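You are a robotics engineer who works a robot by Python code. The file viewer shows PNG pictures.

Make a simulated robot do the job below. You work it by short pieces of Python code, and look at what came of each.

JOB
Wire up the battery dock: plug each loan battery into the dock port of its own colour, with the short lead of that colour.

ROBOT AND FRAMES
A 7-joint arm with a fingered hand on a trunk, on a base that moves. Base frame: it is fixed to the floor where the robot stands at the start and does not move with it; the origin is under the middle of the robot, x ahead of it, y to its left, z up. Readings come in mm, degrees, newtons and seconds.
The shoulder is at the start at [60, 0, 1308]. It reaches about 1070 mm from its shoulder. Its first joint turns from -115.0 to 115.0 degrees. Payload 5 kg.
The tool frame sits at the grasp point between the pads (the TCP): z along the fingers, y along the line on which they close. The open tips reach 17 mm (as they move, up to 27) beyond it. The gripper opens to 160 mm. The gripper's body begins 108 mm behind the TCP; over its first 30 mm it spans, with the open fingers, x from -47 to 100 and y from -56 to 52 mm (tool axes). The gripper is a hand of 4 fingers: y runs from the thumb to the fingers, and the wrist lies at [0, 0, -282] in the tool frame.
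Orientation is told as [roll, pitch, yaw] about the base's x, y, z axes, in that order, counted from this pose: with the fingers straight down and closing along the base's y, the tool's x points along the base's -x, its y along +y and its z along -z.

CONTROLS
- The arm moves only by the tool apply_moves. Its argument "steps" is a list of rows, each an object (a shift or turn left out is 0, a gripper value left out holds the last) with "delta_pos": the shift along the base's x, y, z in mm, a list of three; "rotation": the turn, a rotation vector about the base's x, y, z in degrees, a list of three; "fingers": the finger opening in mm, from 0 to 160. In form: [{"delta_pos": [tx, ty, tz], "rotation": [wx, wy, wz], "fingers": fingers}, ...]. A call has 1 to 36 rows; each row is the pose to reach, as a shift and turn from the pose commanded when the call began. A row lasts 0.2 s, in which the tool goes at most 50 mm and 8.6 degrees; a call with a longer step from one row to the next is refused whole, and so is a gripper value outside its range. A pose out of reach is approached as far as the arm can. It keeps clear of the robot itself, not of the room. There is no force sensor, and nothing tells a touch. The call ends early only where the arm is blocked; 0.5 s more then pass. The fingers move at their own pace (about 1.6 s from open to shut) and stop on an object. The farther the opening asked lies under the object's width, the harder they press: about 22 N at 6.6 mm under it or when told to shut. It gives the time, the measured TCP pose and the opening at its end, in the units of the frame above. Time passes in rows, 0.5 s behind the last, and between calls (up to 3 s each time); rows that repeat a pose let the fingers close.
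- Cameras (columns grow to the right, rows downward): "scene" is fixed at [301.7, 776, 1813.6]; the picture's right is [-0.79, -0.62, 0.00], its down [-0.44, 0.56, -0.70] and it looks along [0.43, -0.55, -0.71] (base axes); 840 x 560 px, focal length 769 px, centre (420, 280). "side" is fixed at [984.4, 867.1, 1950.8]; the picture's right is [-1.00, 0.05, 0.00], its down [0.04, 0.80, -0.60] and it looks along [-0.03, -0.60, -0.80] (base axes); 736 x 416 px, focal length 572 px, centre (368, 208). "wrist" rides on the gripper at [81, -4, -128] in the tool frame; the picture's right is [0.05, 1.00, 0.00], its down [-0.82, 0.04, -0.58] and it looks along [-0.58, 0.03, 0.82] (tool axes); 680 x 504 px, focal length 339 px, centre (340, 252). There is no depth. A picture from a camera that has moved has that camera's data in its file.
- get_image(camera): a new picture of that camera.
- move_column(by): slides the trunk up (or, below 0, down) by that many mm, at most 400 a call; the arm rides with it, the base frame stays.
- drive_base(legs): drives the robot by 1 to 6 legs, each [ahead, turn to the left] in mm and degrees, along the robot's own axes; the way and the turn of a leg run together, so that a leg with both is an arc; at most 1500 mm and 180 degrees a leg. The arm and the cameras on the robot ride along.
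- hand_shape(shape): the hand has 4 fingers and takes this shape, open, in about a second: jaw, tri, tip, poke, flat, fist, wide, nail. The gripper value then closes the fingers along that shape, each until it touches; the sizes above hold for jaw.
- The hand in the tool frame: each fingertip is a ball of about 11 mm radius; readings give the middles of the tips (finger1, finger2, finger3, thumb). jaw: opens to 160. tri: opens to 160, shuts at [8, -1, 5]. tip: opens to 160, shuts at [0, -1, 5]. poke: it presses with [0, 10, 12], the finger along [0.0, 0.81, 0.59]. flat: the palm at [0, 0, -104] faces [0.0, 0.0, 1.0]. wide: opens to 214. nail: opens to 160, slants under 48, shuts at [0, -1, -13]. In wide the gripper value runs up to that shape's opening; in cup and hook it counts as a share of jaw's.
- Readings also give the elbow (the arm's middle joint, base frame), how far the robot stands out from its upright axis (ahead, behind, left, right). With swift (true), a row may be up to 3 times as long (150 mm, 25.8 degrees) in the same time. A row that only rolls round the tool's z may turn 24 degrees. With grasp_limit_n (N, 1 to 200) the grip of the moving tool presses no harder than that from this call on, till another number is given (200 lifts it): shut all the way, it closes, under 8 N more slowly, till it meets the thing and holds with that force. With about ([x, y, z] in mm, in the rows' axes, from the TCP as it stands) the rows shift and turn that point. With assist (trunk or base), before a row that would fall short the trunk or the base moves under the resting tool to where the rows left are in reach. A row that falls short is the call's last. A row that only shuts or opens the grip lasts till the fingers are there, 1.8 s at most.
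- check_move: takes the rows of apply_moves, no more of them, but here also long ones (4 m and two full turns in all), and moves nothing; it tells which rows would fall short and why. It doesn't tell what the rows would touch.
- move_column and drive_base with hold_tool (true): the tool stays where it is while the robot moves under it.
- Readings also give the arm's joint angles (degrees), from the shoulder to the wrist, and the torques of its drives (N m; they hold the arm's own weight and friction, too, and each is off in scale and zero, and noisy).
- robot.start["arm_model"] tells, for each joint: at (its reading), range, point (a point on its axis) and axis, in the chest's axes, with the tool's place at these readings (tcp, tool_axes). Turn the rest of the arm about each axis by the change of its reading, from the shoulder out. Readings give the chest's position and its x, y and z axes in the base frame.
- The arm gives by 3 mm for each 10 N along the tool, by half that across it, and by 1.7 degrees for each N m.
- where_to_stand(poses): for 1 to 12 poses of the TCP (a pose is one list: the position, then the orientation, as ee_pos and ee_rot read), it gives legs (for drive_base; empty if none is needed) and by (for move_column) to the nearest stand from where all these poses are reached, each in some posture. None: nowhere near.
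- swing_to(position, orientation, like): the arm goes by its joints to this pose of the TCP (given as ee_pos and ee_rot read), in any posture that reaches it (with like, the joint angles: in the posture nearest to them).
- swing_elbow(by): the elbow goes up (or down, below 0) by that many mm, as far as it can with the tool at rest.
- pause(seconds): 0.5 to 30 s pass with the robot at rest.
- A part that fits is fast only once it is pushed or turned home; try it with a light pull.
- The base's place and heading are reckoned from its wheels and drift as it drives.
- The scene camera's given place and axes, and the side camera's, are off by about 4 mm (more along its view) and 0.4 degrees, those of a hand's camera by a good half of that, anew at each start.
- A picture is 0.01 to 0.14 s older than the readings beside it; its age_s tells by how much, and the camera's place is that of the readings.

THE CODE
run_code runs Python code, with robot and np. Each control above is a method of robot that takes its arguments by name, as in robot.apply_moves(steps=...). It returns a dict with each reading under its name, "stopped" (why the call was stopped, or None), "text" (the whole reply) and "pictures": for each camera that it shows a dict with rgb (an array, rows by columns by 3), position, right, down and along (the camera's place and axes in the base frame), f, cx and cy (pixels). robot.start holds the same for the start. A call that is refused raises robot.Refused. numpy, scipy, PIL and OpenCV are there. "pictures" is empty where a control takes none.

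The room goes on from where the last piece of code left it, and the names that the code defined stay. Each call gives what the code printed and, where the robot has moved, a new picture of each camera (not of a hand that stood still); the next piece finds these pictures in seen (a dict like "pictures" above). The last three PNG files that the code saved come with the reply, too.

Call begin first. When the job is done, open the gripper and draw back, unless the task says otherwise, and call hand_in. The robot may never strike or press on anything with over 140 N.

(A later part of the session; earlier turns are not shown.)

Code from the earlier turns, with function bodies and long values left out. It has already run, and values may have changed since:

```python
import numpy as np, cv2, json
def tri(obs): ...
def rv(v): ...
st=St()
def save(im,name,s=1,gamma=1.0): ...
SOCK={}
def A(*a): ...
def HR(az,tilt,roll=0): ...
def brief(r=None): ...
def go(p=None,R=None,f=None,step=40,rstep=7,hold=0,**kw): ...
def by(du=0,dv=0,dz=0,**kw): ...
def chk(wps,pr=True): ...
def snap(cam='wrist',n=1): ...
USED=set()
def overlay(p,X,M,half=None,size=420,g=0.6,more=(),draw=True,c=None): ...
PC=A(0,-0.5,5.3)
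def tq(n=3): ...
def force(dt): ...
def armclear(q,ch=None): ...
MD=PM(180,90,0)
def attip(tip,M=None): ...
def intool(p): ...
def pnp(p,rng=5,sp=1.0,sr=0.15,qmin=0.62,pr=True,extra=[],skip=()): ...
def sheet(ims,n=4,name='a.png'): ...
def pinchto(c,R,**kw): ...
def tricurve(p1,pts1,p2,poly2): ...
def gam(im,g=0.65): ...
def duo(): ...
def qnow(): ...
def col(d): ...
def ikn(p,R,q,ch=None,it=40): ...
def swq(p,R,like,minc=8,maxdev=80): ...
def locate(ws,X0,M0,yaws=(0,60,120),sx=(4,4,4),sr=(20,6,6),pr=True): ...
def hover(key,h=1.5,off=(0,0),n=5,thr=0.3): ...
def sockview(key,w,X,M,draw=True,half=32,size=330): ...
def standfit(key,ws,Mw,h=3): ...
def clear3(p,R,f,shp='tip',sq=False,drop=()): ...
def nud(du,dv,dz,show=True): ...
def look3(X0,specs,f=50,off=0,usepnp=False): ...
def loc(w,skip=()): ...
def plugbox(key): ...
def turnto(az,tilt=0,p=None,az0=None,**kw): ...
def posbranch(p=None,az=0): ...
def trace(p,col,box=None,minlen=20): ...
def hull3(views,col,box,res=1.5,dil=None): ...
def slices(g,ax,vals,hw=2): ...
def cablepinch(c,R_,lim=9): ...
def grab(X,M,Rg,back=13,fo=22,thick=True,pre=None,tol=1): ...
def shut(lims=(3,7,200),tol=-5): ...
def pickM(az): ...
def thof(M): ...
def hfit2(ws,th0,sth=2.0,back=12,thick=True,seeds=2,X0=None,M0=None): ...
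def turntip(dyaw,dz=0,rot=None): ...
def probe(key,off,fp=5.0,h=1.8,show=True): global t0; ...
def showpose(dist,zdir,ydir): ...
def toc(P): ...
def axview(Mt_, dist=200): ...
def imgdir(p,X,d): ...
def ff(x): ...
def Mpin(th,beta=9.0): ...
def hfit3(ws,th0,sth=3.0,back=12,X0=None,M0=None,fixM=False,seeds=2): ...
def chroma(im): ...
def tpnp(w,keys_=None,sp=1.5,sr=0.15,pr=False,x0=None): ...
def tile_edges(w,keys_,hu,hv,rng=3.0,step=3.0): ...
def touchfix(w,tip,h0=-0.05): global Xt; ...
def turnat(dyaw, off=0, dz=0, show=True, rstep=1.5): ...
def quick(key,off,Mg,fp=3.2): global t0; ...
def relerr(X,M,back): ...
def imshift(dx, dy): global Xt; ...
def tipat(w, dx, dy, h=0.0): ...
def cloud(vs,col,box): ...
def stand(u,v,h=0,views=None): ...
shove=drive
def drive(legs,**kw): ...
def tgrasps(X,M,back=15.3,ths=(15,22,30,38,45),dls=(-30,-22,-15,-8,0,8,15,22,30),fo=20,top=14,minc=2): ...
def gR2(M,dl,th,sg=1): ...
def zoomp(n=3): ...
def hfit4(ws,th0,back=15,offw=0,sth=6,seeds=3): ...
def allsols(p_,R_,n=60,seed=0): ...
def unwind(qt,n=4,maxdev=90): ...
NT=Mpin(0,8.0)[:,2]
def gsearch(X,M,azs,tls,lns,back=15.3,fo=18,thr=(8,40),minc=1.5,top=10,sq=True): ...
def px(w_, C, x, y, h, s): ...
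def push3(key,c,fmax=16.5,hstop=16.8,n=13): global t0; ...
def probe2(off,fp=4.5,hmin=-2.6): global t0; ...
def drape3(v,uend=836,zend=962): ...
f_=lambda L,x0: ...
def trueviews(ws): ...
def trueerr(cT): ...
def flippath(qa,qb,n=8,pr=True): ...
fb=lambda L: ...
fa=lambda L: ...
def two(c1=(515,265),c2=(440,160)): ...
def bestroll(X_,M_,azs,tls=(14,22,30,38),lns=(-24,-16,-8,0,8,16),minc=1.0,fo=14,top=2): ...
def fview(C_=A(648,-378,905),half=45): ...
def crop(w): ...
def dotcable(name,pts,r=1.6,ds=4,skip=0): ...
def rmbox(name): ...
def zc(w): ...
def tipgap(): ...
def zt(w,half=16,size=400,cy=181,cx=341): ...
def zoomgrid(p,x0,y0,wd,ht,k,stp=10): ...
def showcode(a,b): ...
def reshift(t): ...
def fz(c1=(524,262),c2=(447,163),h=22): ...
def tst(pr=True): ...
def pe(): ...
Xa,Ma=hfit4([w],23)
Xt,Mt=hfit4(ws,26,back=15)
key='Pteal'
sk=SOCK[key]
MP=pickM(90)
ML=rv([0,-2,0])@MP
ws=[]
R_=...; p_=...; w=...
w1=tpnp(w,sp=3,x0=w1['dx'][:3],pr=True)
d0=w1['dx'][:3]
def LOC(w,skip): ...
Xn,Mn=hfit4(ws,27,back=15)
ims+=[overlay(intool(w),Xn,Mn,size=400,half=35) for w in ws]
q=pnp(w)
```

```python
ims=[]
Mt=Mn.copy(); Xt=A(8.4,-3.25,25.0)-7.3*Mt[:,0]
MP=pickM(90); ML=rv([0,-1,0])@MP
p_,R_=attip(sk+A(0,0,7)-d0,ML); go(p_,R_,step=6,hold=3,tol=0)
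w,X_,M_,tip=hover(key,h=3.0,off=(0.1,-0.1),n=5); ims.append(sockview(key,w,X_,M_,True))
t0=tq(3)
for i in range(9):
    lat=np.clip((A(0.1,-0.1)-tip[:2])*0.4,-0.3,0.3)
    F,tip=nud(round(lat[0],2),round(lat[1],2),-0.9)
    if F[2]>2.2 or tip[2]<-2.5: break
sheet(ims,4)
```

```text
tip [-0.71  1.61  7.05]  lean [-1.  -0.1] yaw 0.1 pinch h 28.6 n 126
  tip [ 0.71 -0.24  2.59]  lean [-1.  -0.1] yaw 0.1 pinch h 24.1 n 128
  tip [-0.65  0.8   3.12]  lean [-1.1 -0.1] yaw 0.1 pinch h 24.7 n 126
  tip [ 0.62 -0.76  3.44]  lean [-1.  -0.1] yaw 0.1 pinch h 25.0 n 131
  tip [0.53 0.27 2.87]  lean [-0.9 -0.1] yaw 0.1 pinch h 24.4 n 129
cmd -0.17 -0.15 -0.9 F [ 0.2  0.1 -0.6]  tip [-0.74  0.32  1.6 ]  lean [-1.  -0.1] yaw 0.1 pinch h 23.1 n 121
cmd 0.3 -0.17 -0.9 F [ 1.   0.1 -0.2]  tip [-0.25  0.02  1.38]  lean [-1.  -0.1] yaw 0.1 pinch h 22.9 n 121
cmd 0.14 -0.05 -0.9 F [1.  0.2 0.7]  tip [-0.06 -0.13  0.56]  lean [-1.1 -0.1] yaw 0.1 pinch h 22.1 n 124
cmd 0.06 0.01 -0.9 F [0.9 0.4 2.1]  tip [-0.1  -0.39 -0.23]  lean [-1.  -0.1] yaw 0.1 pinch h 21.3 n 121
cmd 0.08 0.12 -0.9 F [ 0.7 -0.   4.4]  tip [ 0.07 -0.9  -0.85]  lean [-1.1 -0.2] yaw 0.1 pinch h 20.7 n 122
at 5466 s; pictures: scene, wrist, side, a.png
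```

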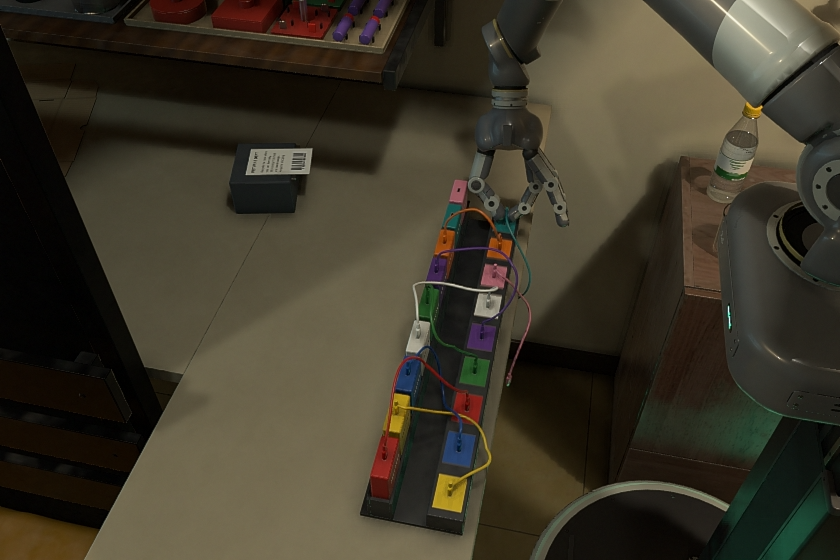

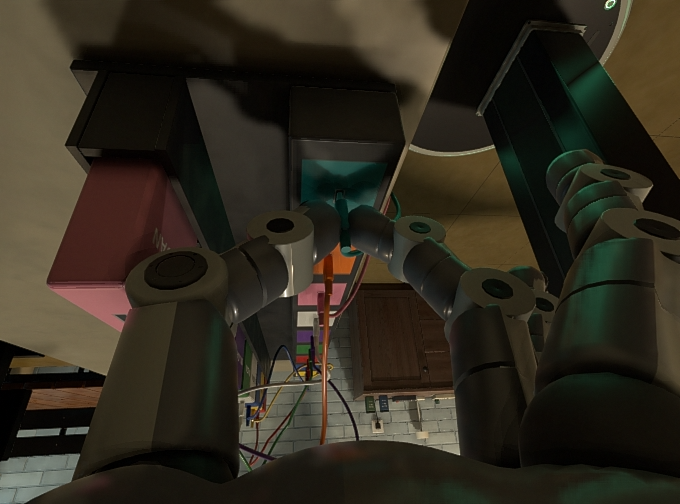

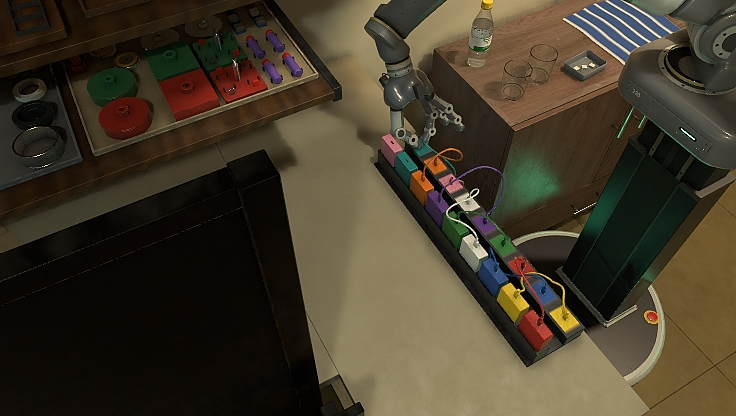

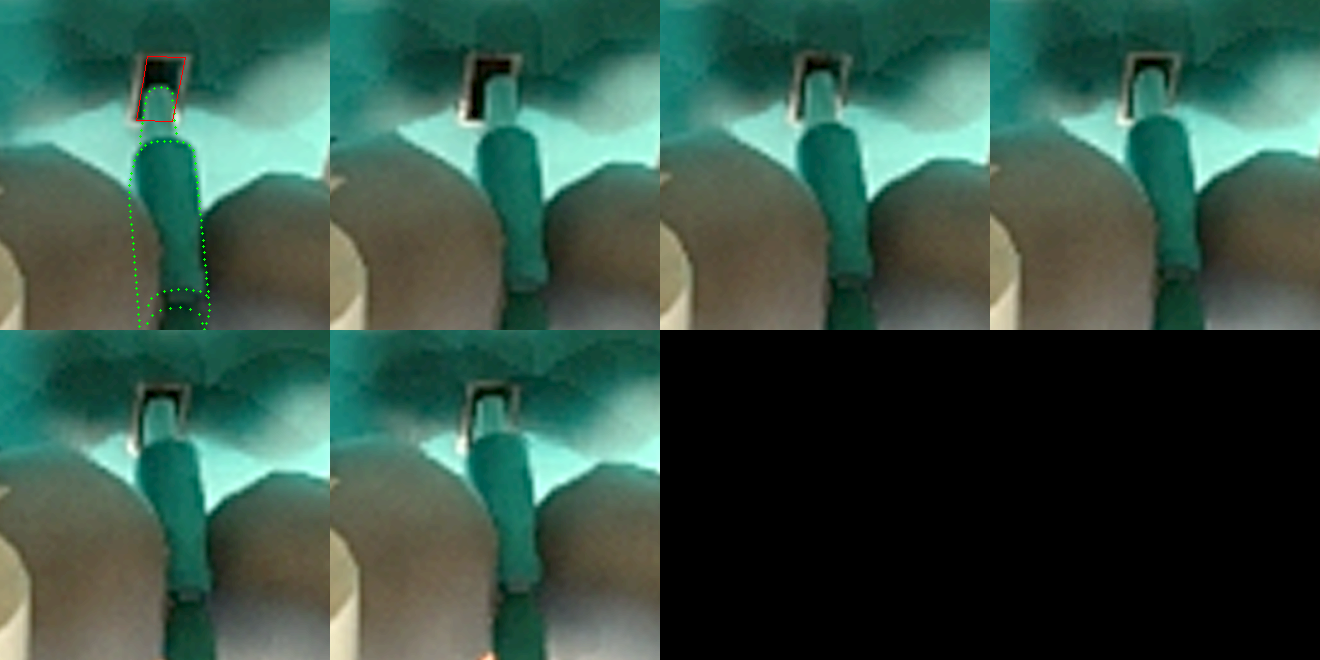

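```python
ims=[]
tip=shove(tip,n=10,fmax=13,hmin=-5.6,tgt=(0.2,-0.6)); sheet(ims,4)
```

```text
cmd 0.05 0.12 -1.0 F [ 1.9 -0.5  5.2]  tip [-0.27 -0.9  -0.94]  lean [-1.1 -0.1] yaw 0.1 pinch h 20.6 n 122
cmd 0.19 0.12 -1.0 F [ 0.9 -0.2  6.8]  tip [ 0.05 -1.41 -1.65]  lean [-1.1 -0.2] yaw 0.0 pinch h 19.9 n 123
cmd 0.06 0.3 -1.0 F [ 1.2 -1.4  8. ]  tip [ 0.07 -0.94 -1.72]  lean [-1.1 -0.1] yaw 0.0 pinch h 19.8 n 124
cmd 0.05 0.14 -1.0 F [ 1.  -1.8  9.9]  tip [ 0.09 -0.67 -2.13]  lean [-1.1 -0.2] yaw 0.0 pinch h 19.4 n 124
cmd 0.04 0.03 -1.0 F [ 0.4 -0.4  8. ]  tip [ 0.08 -0.58 -3.32]  lean [-1.  -0.2] yaw 0.0 pinch h 18.2 n 135
cmd 0.05 -0.01 -1.0 F [ 0.3 -0.2  9.5]  tip [ 0.17 -0.66 -3.77]  lean [-1.1 -0.1] yaw 0.0 pinch h 17.8 n 135
cmd 0.01 0.02 -1.0 F [ 0.1  0.1 10.6]  tip [ 0.22 -0.56 -3.92]  lean [-1.1 -0.2] yaw 0.0 pinch h 17.6 n 137
cmd -0.01 -0.02 -1.0 F [ 0.1  0.3 13. ]  tip [ 0.38 -0.57 -4.05]  lean [-1.2 -0.2] yaw 0.0 pinch h 17.5 n 135
at 5480 s; pictures: scene, wrist, side, a.png
```

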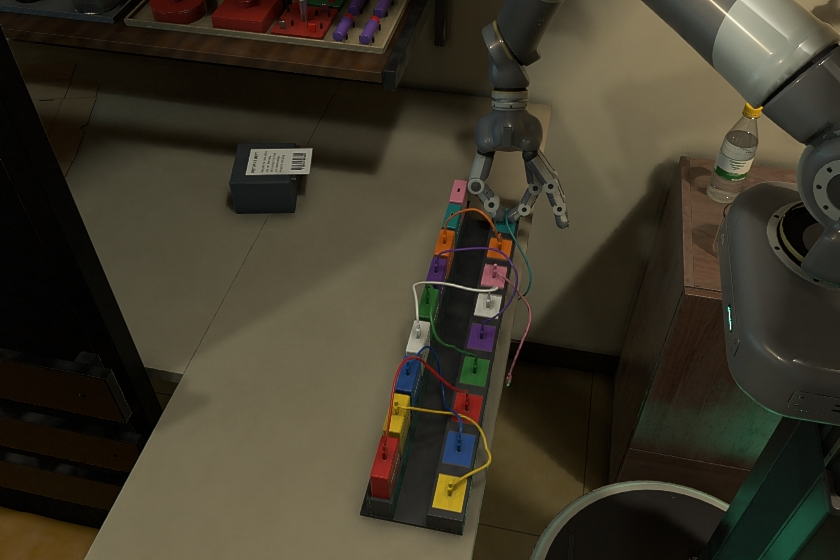

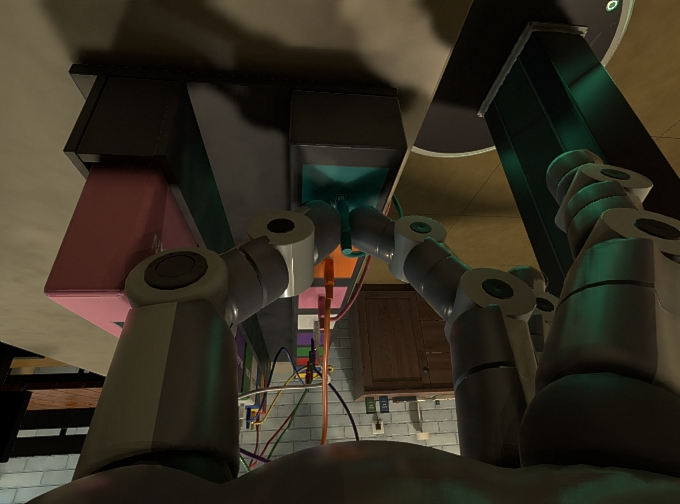

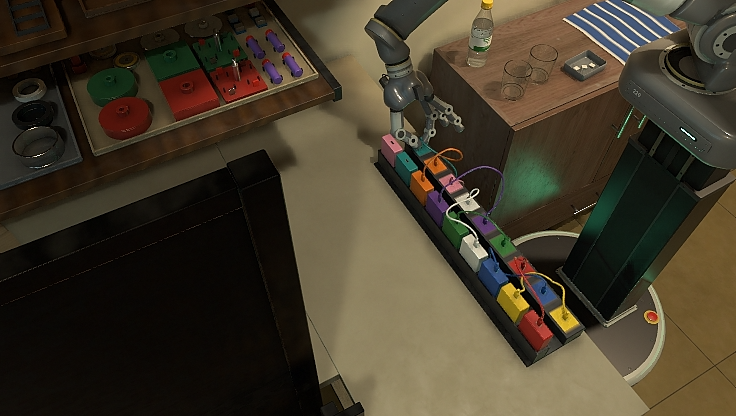

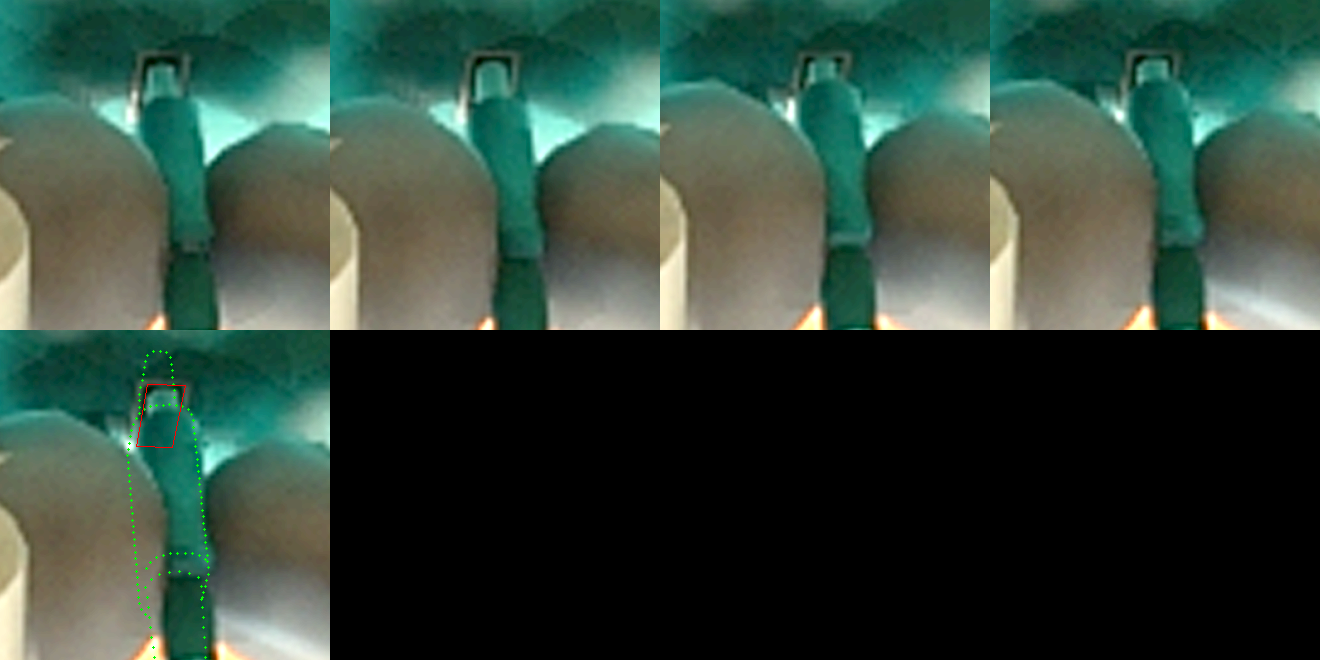

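```python
ims=[]
by(0,0,3,tol=-15,hold=1); print(np.round(force(tq(3)-t0),1)); go(f=12,hold=3,tol=-15); by(0,0,10,tol=-15,hold=1); go(f=14)
pinchto(sk+A(0,0,27)-d0, rv([0,-2,0])@HR(88,18),hold=2,tol=-5)
w=loc(snap('wrist',3),(key,)); ims.append(sockview(key,w,SOCK[key],MD,False,half=40))
X1,M1=standfit(key,[w],pickM(90),h=3.5); ims.append(overlay(w,X1,M1,size=330,half=35)); sheet(ims,3)
```

```text
[ 0.3 -0.3  5.9]
stand 0.65 X [-0.5 -0.1  4.9] lean [-6.6  0.1] yaw 1.9
at 5487 s; pictures: scene, wrist, side, a.png
```

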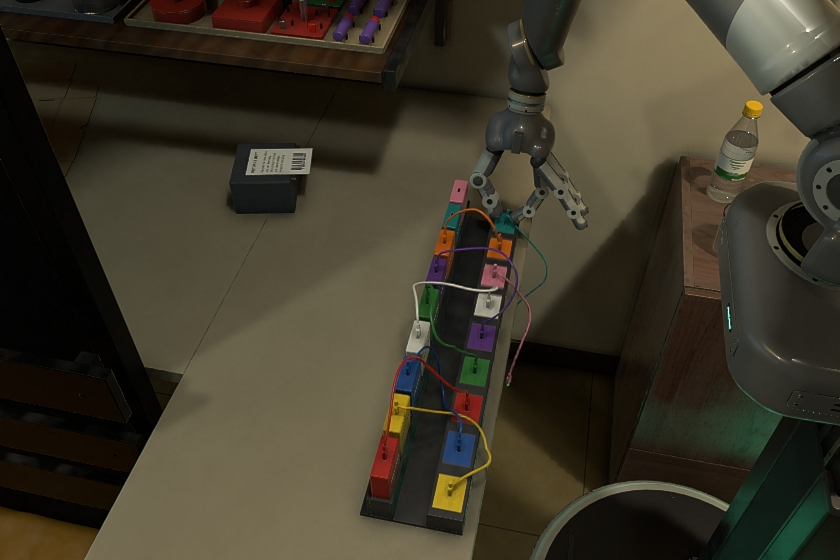

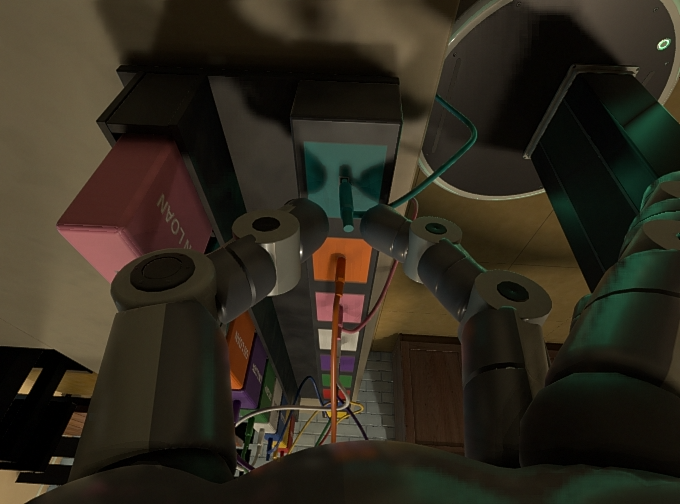

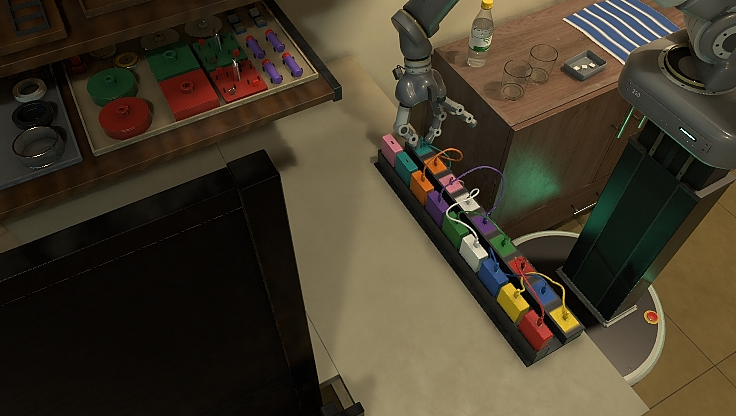

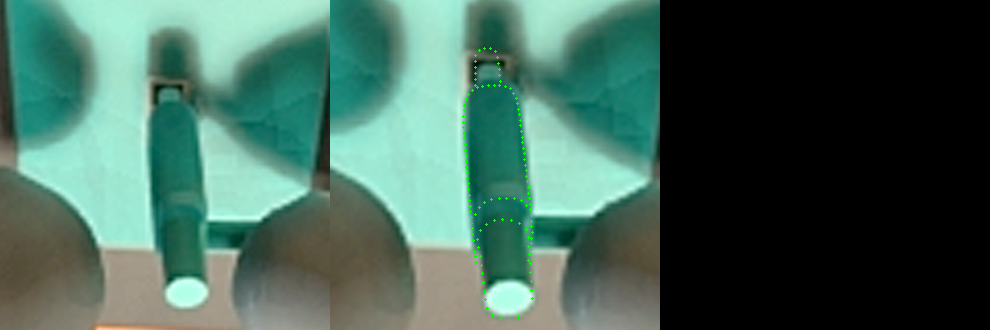

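```python
ims=[]
w=push3(key,A(-0.2,0,25.2),fmax=16.5,n=15); ims.append(sockview(key,w,SOCK[key],MD,False,half=24)); sheet(ims,5)
```

```text
pinch [-0.46  0.07 25.34]
shut [-0.3  0.  25.1] 1.1
 F [-0.1  0.4  3. ] pinch [-0.2 -0.2 24.8] 1.1
 F [-0.5  0.7  7.6] pinch [-0.2 -0.4 24.5] 1.4
 F [-0.7  0.8  9.3] pinch [-0.1 -0.6 24. ] 1.4
 F [-0.5  0.7 11.4] pinch [-0.1 -0.  23.3] 1.5
 F [-0.7  0.6  9.7] pinch [-0.1  0.1 21.5] 1.5
 F [-0.7  1.2 10.4] pinch [ 0.   0.2 20.1] 1.5
 F [-0.8  1.9 12.8] pinch [ 0.1  0.6 19.7] 1.6
 F [-1.7  3.2 15.3] pinch [ 0.3  0.4 19.4] 1.9
 F [-2.   3.9 17.2] pinch [ 0.4  0.3 19.1] 2.0
unloaded F [ 2.   0.9 -2.8]
stand 0.64 X [0.1 0.  0.3] lean [-1.3  3.2] yaw -0.4
at 5520 s; pictures: scene, wrist, side, a.png
```

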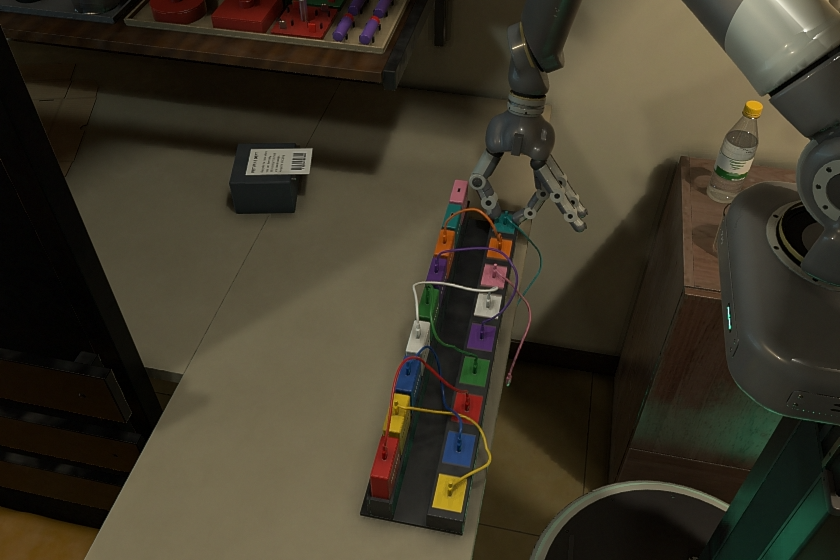

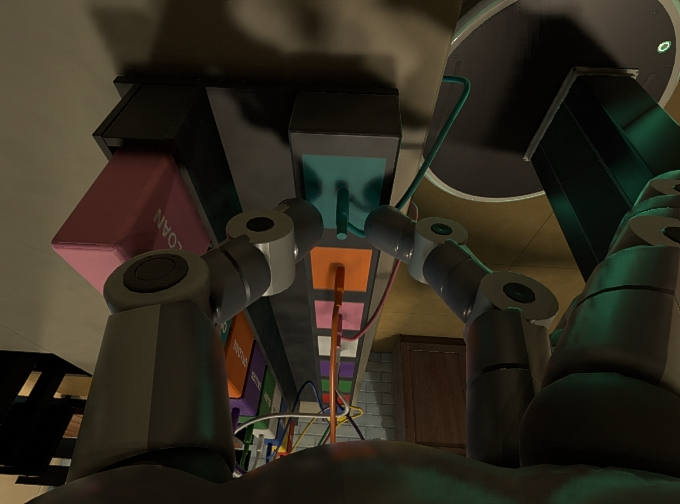

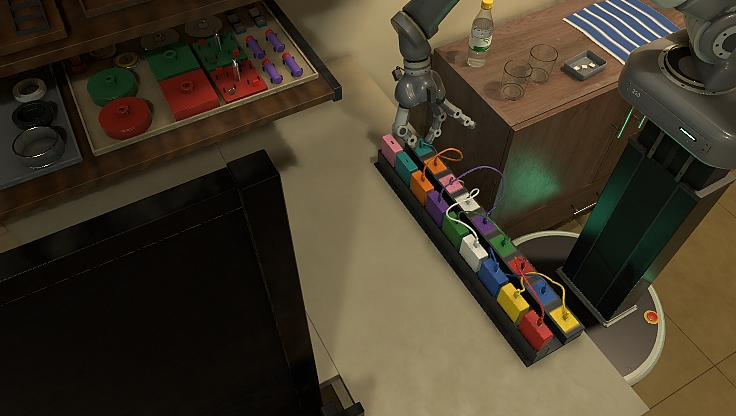

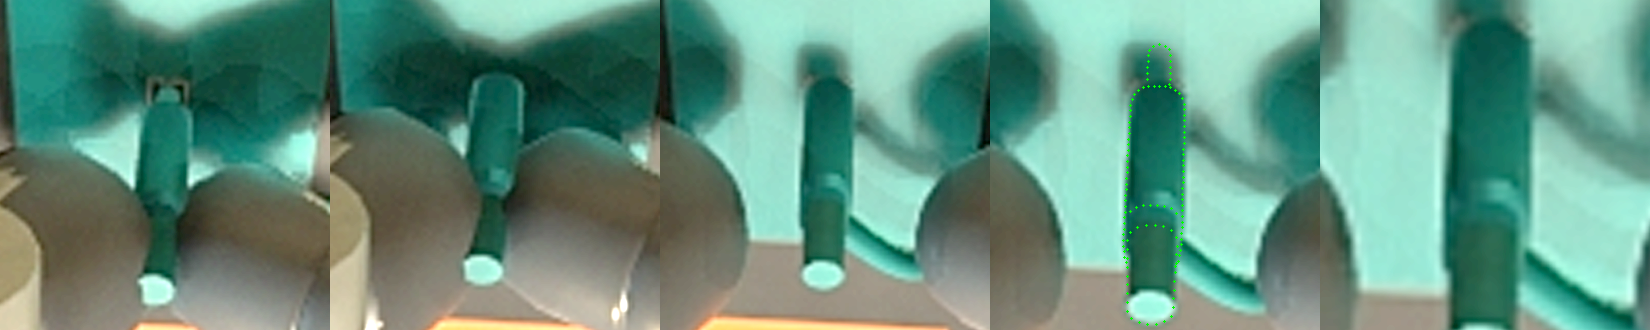

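```python
USED.add(key); plugbox(key); LOC=None
by(0,-5,30,step=10,tol=-5); by(-15,-10,50,step=15,tol=-5)
go(A(605,-470,1070),f=30,step=20); turnto(0,5,p=A(575,-460,1060)); brief()
go(A(570,-445,950),HR(0,12),f=50,hold=3); brief()
wA=snap('wrist',2); s=snap('scene',2); save(zoomgrid(s,480,210,80,140,5),'a.png')
```

```text
every row is in reach
every row is in reach
every row is in reach
t 5534.3 at [ 574.4 -460.8 1061.3] err [-0.6 -0.8  1.3] rerr [ 0.1 -0.2 -0. ] gap 31.3 q [  92   36   41  126  -49   33 -119] elb [ 328. -360. 1653.] 
t 5536.3 at [ 571.  -445.6  950.3] err [ 1.  -0.6  0.3] rerr [-0.  -0.1 -0.1] gap 50.0 q [  79   46   20  128  -58    5 -100] elb [ 385. -403. 1599.]
at 5536 s; pictures: scene, wrist, side, a.png
```

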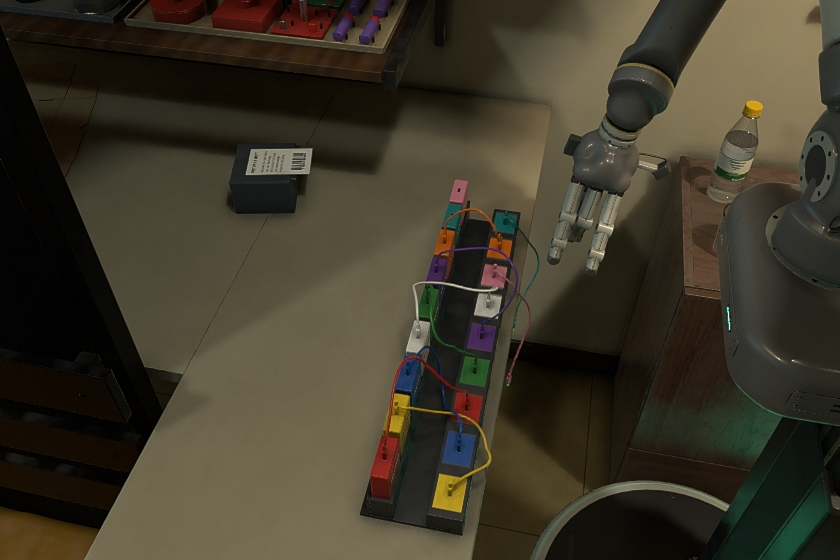

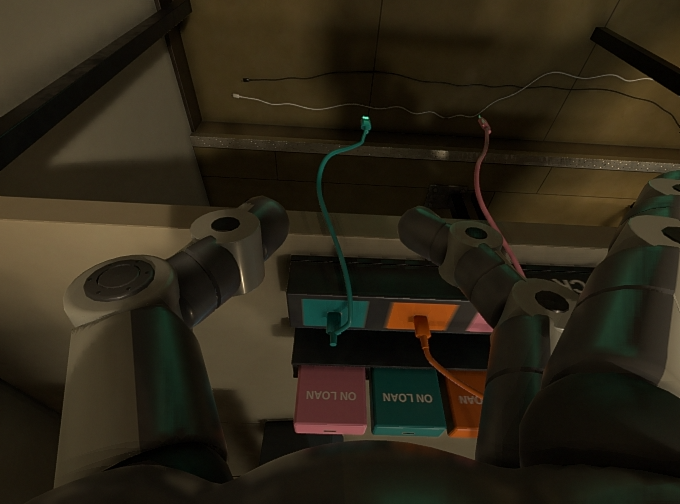

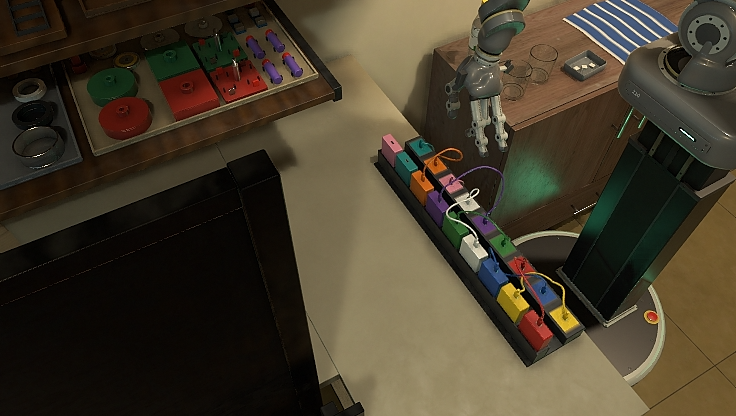

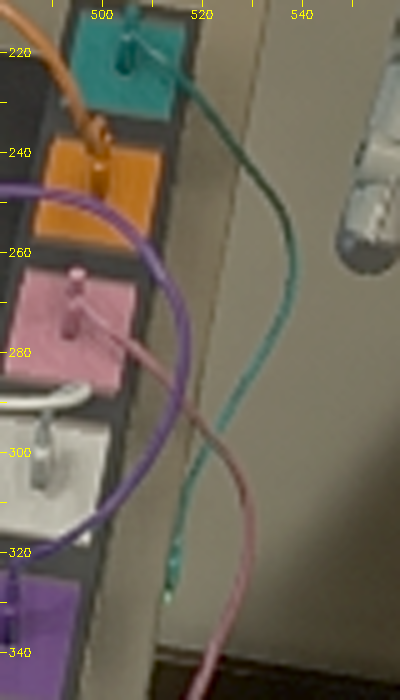

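```python
C,rs=tri([(wA,365.5,124),(s,513.7,325)]); print(C,rs)
Pc=tricurve(wA,[(362,142),(342,149),(325,160),(319,190),(328,225),(343,265)],s,[(514.5,318),(517,307),(526,290),(535,274),(538.5,262),(536,251),(528,241),(518,227)])
swq(A(555,C[1],850),HR(0,33),[65,65,0,132,0,-55,-70],maxdev=120)
go(A(560,C[1],780),HR(0,36),step=25); col(-105)
ws=look3(C,[(0,38,225),(22,38,215),(-22,38,225)]); brief()
X,M,w2=locate(ws,C+A(0,0,-8),MD,sx=(6,6,6),sr=(20,15,15))
ims=[overlay(w,X,M,size=400,half=45) for w in w2]; sheet(ims,3)
```

```text
[ 649.86 -415.8   687.76] [0.23, 0.23]
(362, 142) [ 648.1 -421.5  731.9] 0.04
(342, 149) [ 631.9 -443.2  775.5] 0.02
(325, 160) [ 621.9 -457.7  811.2] 0.08
(319, 190) [ 627.3 -460.9  845.4] 0.03
(328, 225) [ 640.  -452.7  871.1] 0.03
(343, 265) [ 652.2 -440.6  899.9] 0.02
path: hand (43.1, 'f3', 'table', np.float64(0.62)) arm (94.0, 18, 'bottle') dev 17
t 5538.8 at [ 554.3 -416.2  848.6] err [-0.7 -0.4 -1.4] rerr [-0.1  0.2 -0.3] gap 50.2 q [ 59  67 -12 127 -42 -57 -85] elb [ 495. -433. 1471.] 
t 5542.5 at [ 560.4 -414.9  780.3] err [0.4 0.9 0.3] rerr [-0.2 -0.   0.1] gap 50.2 q [ 61  63 -12 130 -44 -60 -84] elb [ 481. -428. 1396.] 
t 5547.2 at [ 585.7 -392.2  716.6] err [-0.7 -0.5  0.4] rerr [ 0.2  0.4 -0.1] gap 50.7 q [ 63  76   1 130  -8 -70 -91] elb [ 485. -450. 1310.] 
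locate s 0.69 X [ 648. -417.  685.] lean [5. 1.] yaw -3.8 ray res [0.88, 0.43, 0.49] alt yaw [' -3.8', ' -3.8']
at 5548 s; pictures: scene, wrist, side, a.png
```

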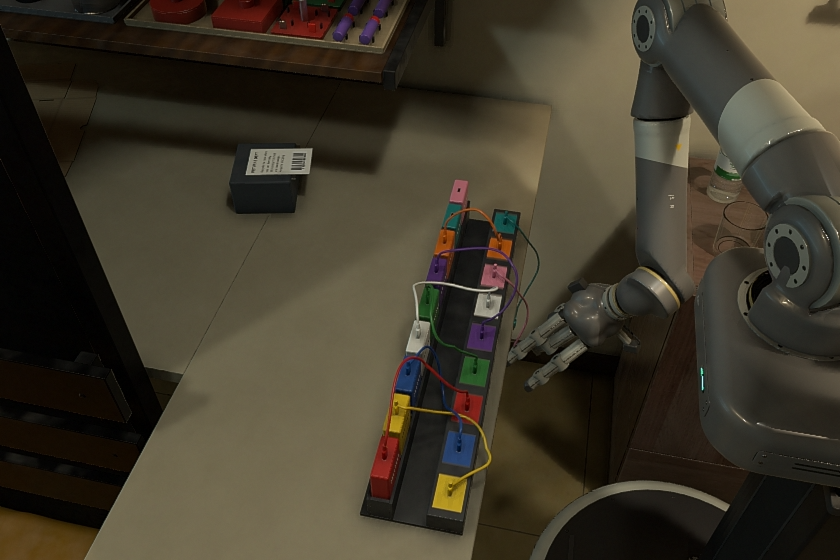

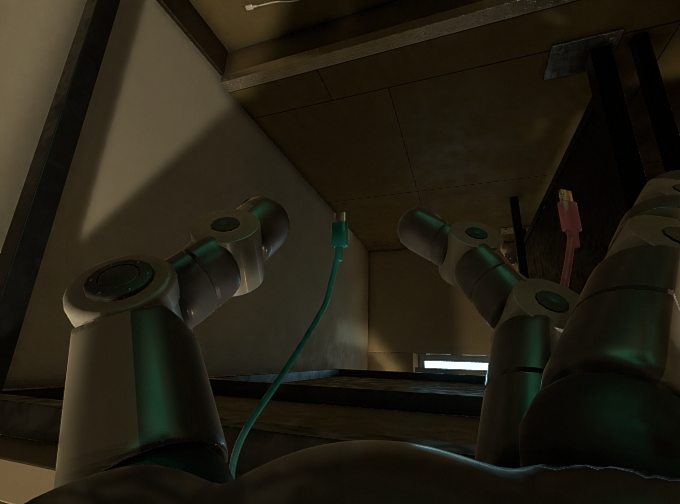

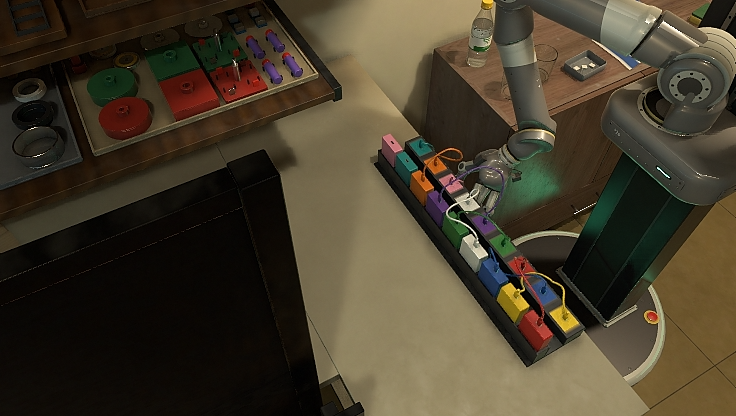

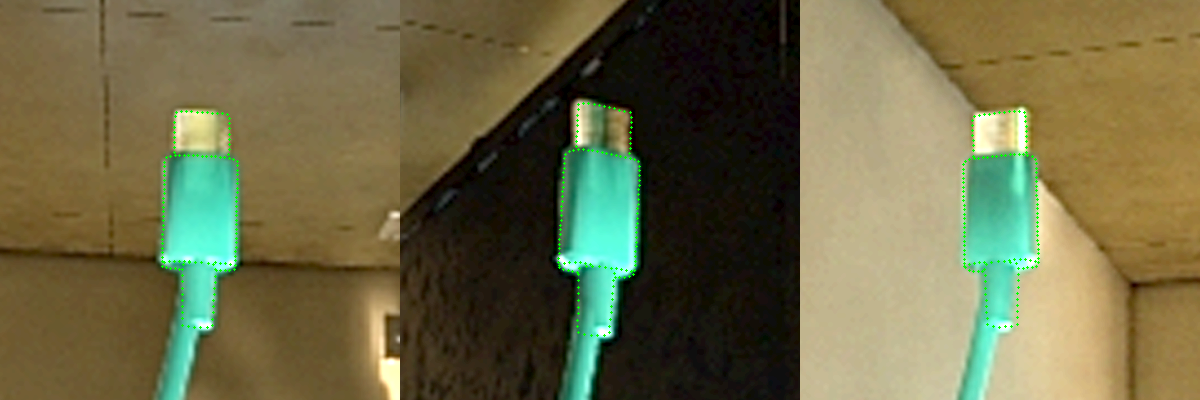

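```python
save(np.hstack([gam(w['rgb']) for w in (ws[1],ws[2])]),'w.png')
cab=Pc[1:5]; cg=X-M[:,0]*15.3; out=[]
for az in range(58,92,3):
  for tl in range(38,56,3):
    for ln in range(-12,25,3):
        R_=HR(az,tl)@rv([ln,0,0]); p_=cg-R_@PC; n=R_@NT; at=R_.T@M[:,0]
        th=np.degrees(np.arctan2(at[0],at[2])); rl=np.degrees(np.arctan((n@M[:,1])/(n@M[:,2]))); sd=np.degrees(np.arcsin(n@M[:,0]))
        if th>52 or abs(rl)>22 or abs(sd)>18: continue
        L=np.array([R_.T@(c-p_) for c in cab]); xp=np.interp(110,-L[:,2],L[:,0]); yp=np.interp(110,-L[:,2],L[:,1])
        if xp>-47: continue
        out.append((np.hypot(rl,1.3*sd)+0.6*(th-44),az,tl,ln,th,rl,sd,xp,yp,R_))
out.sort(key=lambda r:r[0]); k=0
for r in out:
    R_=r[-1]; c_=clear3(cg-R_@PC,R_,18)
    if c_[0]<5: continue
    q,e=ikn(cg-R_@PC,R_,[55,88,-16,75,-89,-85,-48])
    print('az %d tl %d ln %d th %.0f roll %.0f side %.0f cable at palm x %.0f y %.0f'%r[1:9],c_,np.round(q),round(e,2),armclear(q)); k+=1
    if k>9: break
```

```text
at 5548 s; pictures: w.png
```

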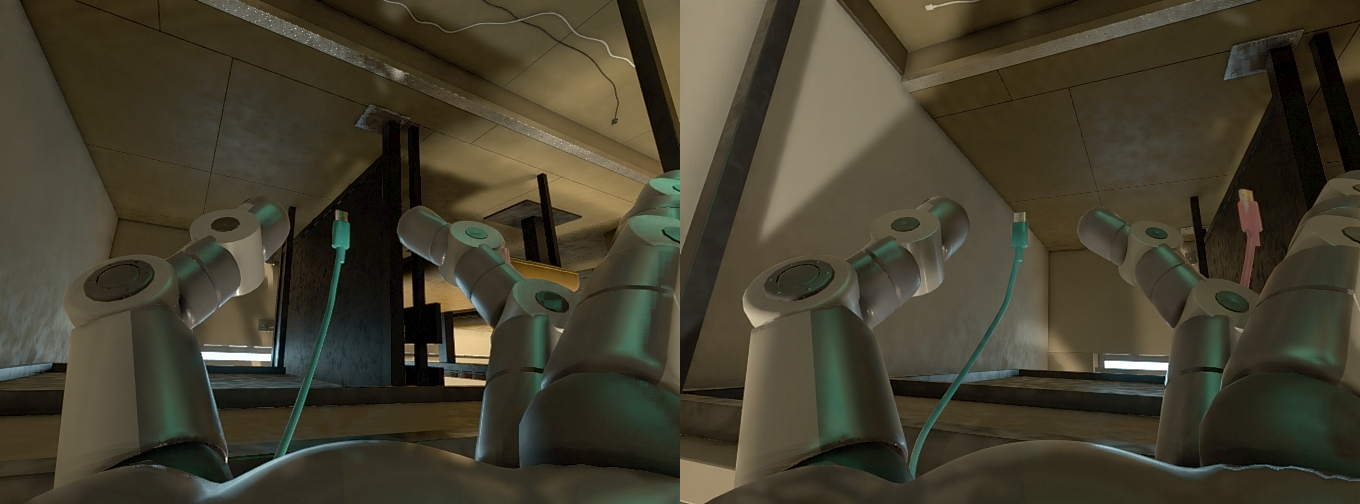

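```python
pts=tricurve(ws[2],[(337,270),(330,295),(312,330),(288,365),(260,402),(241,435),(234,465)],ws[1],[(340,250),(335,285),(324,330),(308,380),(292,425),(280,455)])
cab=np.vstack([pts[1:6],Pc[3:5]])
def ginfo(az,tl,ln,q0_):
    R_=HR(az,tl)@rv([ln,0,0]); p_=cg-R_@PC; n=R_@NT; at=R_.T@M[:,0]
    th=np.degrees(np.arctan2(at[0],at[2])); rl=np.degrees(np.arctan((n@M[:,1])/(n@M[:,2]))); sd=np.degrees(np.arcsin(n@M[:,0]))
    L=np.array([R_.T@(c-p_) for c in cab]); o=np.argsort(-L[:,2]); xp=np.interp(110,-L[o,2],L[o,0]); yp=np.interp(110,-L[o,2],L[o,1])
    q,e=ikn(p_,R_,q0_)
    print('az %d tl %d ln %d th %.0f roll %.0f side %.0f cable x %.0f y %.0f'%(az,tl,ln,th,rl,sd,xp,yp),clear3(p_,R_,18),np.round(q),round(e,2),armclear(q)); return R_
for a in ((60,48,-6),(66,48,0),(70,48,0),(72,46,6),(76,46,12),(82,46,16),(88,46,20),(66,44,6),(76,42,12)): ginfo(*a,[55,88,-16,75,-89,-85,-48])
for a in ((-70,40,-10),(-76,40,-14),(-80,34,-16),(-84,34,-20),(-76,28,-18),(-88,30,-24),(-70,30,-14)): ginfo(*a,[60,76,20,120,60,-70,-90])
```

```text
(337, 270) [ 649.9 -418.7  716.5] 0.01
(330, 295) [ 648.1 -422.2  733. ] 0.09
(312, 330) [ 640.9 -430.   755.1] 0.04
(288, 365) [ 631.7 -439.5  775.3] 0.05
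(260, 402) [ 622.1 -449.5  794.3] 0.04
(241, 435) [ 616.6 -454.9  806.4] 3.23
(234, 465) [ 613.7 -454.5  812.3] 9.72
az 60 tl 48 ln -6 th 51 roll -28 side -5 cable x -56 y 17 (3.4, 'body', 'table') [ 50.  88. -18.  73. -95. -87. -50.] 0.0 (30.3, 18, 'table')
az 66 tl 48 ln 0 th 51 roll -27 side -9 cable x -56 y 10 (3.3, 'body', 'table') [ 50.  87. -18.  75. -94. -86. -56.] 0.0 (37.0, 18, 'table')
az 70 tl 48 ln 0 th 51 roll -22 side -9 cable x -57 y 13 (0.5, 'body', 'table') [ 50.  88. -19.  72. -96. -88. -55.] 0.0 (23.5, 18, 'table')
az 72 tl 46 ln 6 th 49 roll -25 side -14 cable x -51 y 4 (1.6, 'body', 'table') [ 49.  86. -19.  78. -92. -83. -64.] 0.0 (43.4, 18, 'table')
az 76 tl 46 ln 12 th 50 roll -26 side -18 cable x -52 y -5 (7.7, 'body', 'table') [ 51.  85. -18.  80. -90. -82. -70.] 0.0 (57.3, 18, 'table')
az 82 tl 46 ln 16 th 50 roll -23 side -21 cable x -54 y -9 (8.7, 'body', 'table') [ 51.  86. -18.  79. -91. -84. -73.] 0.0 (56.0, 18, 'table')
az 88 tl 46 ln 20 th 50 roll -20 side -23 cable x -57 y -13 (10.0, 'body', 'table') [ 52.  87. -17.  77. -91. -85. -75.] 0.0 (54.4, 18, 'table')
az 66 tl 44 ln 6 th 47 roll -31 side -14 cable x -43 y -0 (4.8, 'body', 'table') [ 49.  83. -19.  84. -89. -78. -67.] 0.0 (60.6, 18, 'table')
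az 76 tl 42 ln 12 th 45 roll -25 side -19 cable x -41 y -4 (2.0, 'body', 'table') [ 48.  83. -19.  84. -89. -78. -74.] 0.0 (57.0, 18, 'table')
az -70 tl 40 ln -10 th 42 roll 25 side 7 cable x -133 y -2 (1.1, 'body', 'table') [ 62.  83.  20. 124.  36. -81. -76.] 0.0 (64.0, 18, 'table')
az -76 tl 40 ln -14 th 42 roll 22 side 10 cable x -135 y 9 (3.0, 'body', 'table') [ 63.  84.  20. 124.  36. -84. -72.] 0.0 (64.6, 18, 'table')
az -80 tl 34 ln -16 th 36 roll 18 side 12 cable x -120 y 11 (-2.8, 'body', 'table') [ 67.  81.  23. 124.  34. -74. -75.] 0.0 (65.0, 18, 'table')
az -84 tl 34 ln -20 th 36 roll 17 side 15 cable x -123 y 25 (-1.0, 'f3', 'apron') [ 69.  83.  23. 125.  31. -77. -71.] 0.0 (70.7, 18, 'table')
az -76 tl 28 ln -18 th 30 roll 23 side 14 cable x -101 y 3 (-3.6, 'f3', 'apron') [ 74.  79.  24. 125.  23. -61. -83.] 0.0 (81.7, 18, 'table')
az -88 tl 30 ln -24 th 33 roll 14 side 19 cable x -114 y 33 (-4.3, 'f3', 'apron') [ 73.  83.  24. 125.  26. -72. -70.] 0.0 (79.4, 18, 'table')
az -70 tl 30 ln -14 th 32 roll 27 side 10 cable x -103 y -8 (-2.8, 'f3', 'apron') [ 71.  79.  22. 125.  25. -62. -86.] 0.0 (78.1, 18, 'table')
at 5548 s; pictures: none, as the robot has not moved
```

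```python
out=[]
for az in range(58,80,2):
  for tl in range(44,52,2):
    for ln in range(-6,14,2):
        R_=HR(az,tl)@rv([ln,0,0]); p_=cg-R_@PC; n=R_@NT; at=R_.T@M[:,0]
        th=np.degrees(np.arctan2(at[0],at[2])); rl=np.degrees(np.arctan((n@M[:,1])/(n@M[:,2]))); sd=np.degrees(np.arcsin(n@M[:,0]))
        if th>52.5 or th<48 or abs(rl)>30 or abs(sd)>15: continue
        out.append((-clear3(p_,R_,18)[0]+0.5*abs(rl)+0.2*abs(sd),az,tl,ln))
out.sort()
for r in out[:5]: ginfo(*r[1:],[55,88,-16,75,-89,-85,-48])
Rg=ginfo(*out[0][1:],[55,88,-16,75,-89,-85,-48]); cg=X-M[:,0]*15.0
d=Rg[:,2]-M[:,0]*(Rg[:,2]@M[:,0]); d/=np.linalg.norm(d); print(d)
wps=[(A(585,-420,720),HR(5,40)),(A(605,-452,716),HR(36,45)),(cg-d*50-Rg@PC,Rg),(cg-Rg@PC,Rg)]
q=np.array(qnow(),float)
for p_,R_ in wps:
    q,e=ikn(p_,R_,q); print(np.round(p_),np.round(q),round(e,3),clear3(p_,R_,22),armclear(q))
print(chk(wps))
```

```text
az 70 tl 48 ln 8 th 51 roll -29 side -14 cable x -56 y -3 (10.5, 'body', 'table') [ 52.  86. -17.  79. -90. -84. -65.] 0.0 (59.6, 18, 'table')
az 68 tl 48 ln 6 th 51 roll -29 side -13 cable x -55 y -0 (9.4, 'body', 'table') [ 52.  86. -18.  79. -91. -84. -63.] 0.0 (57.2, 18, 'table')
az 72 tl 48 ln 8 th 51 roll -27 side -14 cable x -56 y -1 (8.3, 'body', 'table') [ 51.  86. -18.  78. -91. -85. -64.] 0.0 (53.1, 18, 'table')
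az 66 tl 48 ln 4 th 51 roll -30 side -12 cable x -55 y 2 (8.5, 'body', 'table') [ 51.  86. -18.  78. -91. -84. -61.] 0.0 (54.9, 18, 'table')
az 76 tl 50 ln 4 th 52 roll -20 side -12 cable x -64 y 9 (3.4, 'body', 'table') [ 51.  89. -18.  69. -96. -91. -57.] 0.0 (21.9, 18, 'table')
az 70 tl 48 ln 8 th 51 roll -29 side -14 cable x -56 y -3 (10.5, 'body', 'table') [ 52.  86. -17.  79. -90. -84. -65.] 0.0 (59.6, 18, 'table')
[ 0.55  0.83 -0.06]
[ 585. -420.  720.] [ 63.  74.  -9. 119. -47. -62. -84.] 0.0 (55.2, 'wrist', 'bottle') (66.0, 18, 'bottle')
[ 605. -452.  716.] [ 61.  79. -14.  95. -83. -70. -66.] 0.0 (55.7, 'wrist', 'bottle') (65.8, 18, 'bottle')
[ 619. -461.  707.] [ 59.  87. -15.  73. -98. -85. -61.] 0.0 (31.7, 'body', 'table') (87.5, 18, 'table')
[ 647. -420.  703.] [ 55.  85. -13.  79. -96. -80. -65.] 0.0 (10.8, 'body', 'table') (59.6, 18, 'table')
every row is in reach
True
at 5548 s; pictures: scene, wrist, side
```

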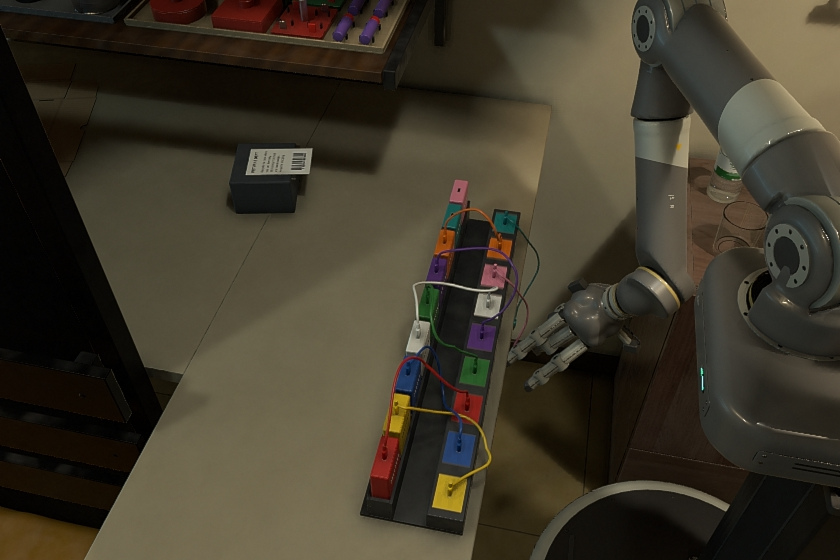

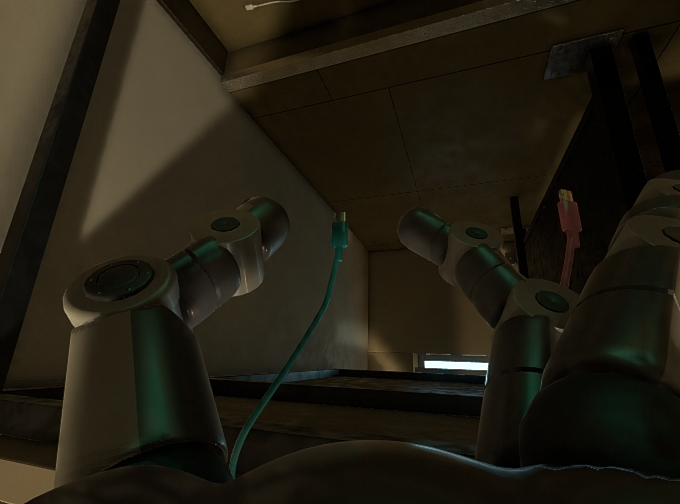

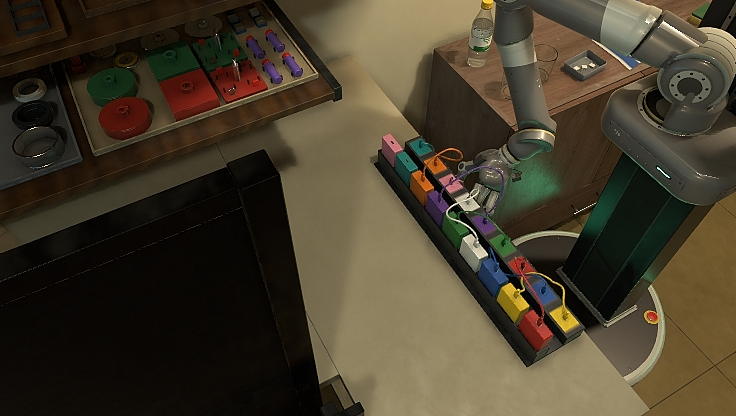

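```python
Rg=ginfo(73,48,6,[55,88,-16,75,-89,-85,-48]); d=Rg[:,2]-M[:,0]*(Rg[:,2]@M[:,0]); d/=np.linalg.norm(d)
go(*wps[0],step=15,hold=3); wv=[snap('wrist',2)]
go(*wps[1],f=30,step=15,hold=3); wv.append(snap('wrist',2))
pinchto(cg-d*50,Rg,f=24,step=12,hold=4); wv.append(snap('wrist',2))
pinchto(cg-d*28,Rg,step=8,hold=4,tol=0); wv.append(snap('wrist',2)); brief()
for w in wv: w['mask']=None
X1,M1,w2=locate(wv,X,M,yaws=(0,12,-12),sx=(2,2,2),sr=(10,3,3))
ims=[overlay(w,X1,M1,size=330,half=45) for w in wv]; sheet(ims,4)
```

```text
az 73 tl 48 ln 6 th 51 roll -24 side -13 cable x -57 y 4 (4.4, 'body', 'table') [ 51.  87. -18.  75. -93. -86. -62.] 0.0 (40.8, 18, 'table')
t 5554.9 at [ 634.  -445.5  705. ] err [ 0.1 -0.8 -0. ] rerr [-0.   0.   0.1] gap 25.7 q [ 54  88 -17  71 -96 -87 -59] elb [ 526. -432. 1231.] 
locate s 0.70 X [ 647.  -417.1  685.5] lean [1.8 2.6] yaw -1.6 ray res [0.94, 2.28, 1.21, 0.59] alt yaw [' -1.6', ' -1.6']
at 5555 s; pictures: scene, wrist, side, a.png
```

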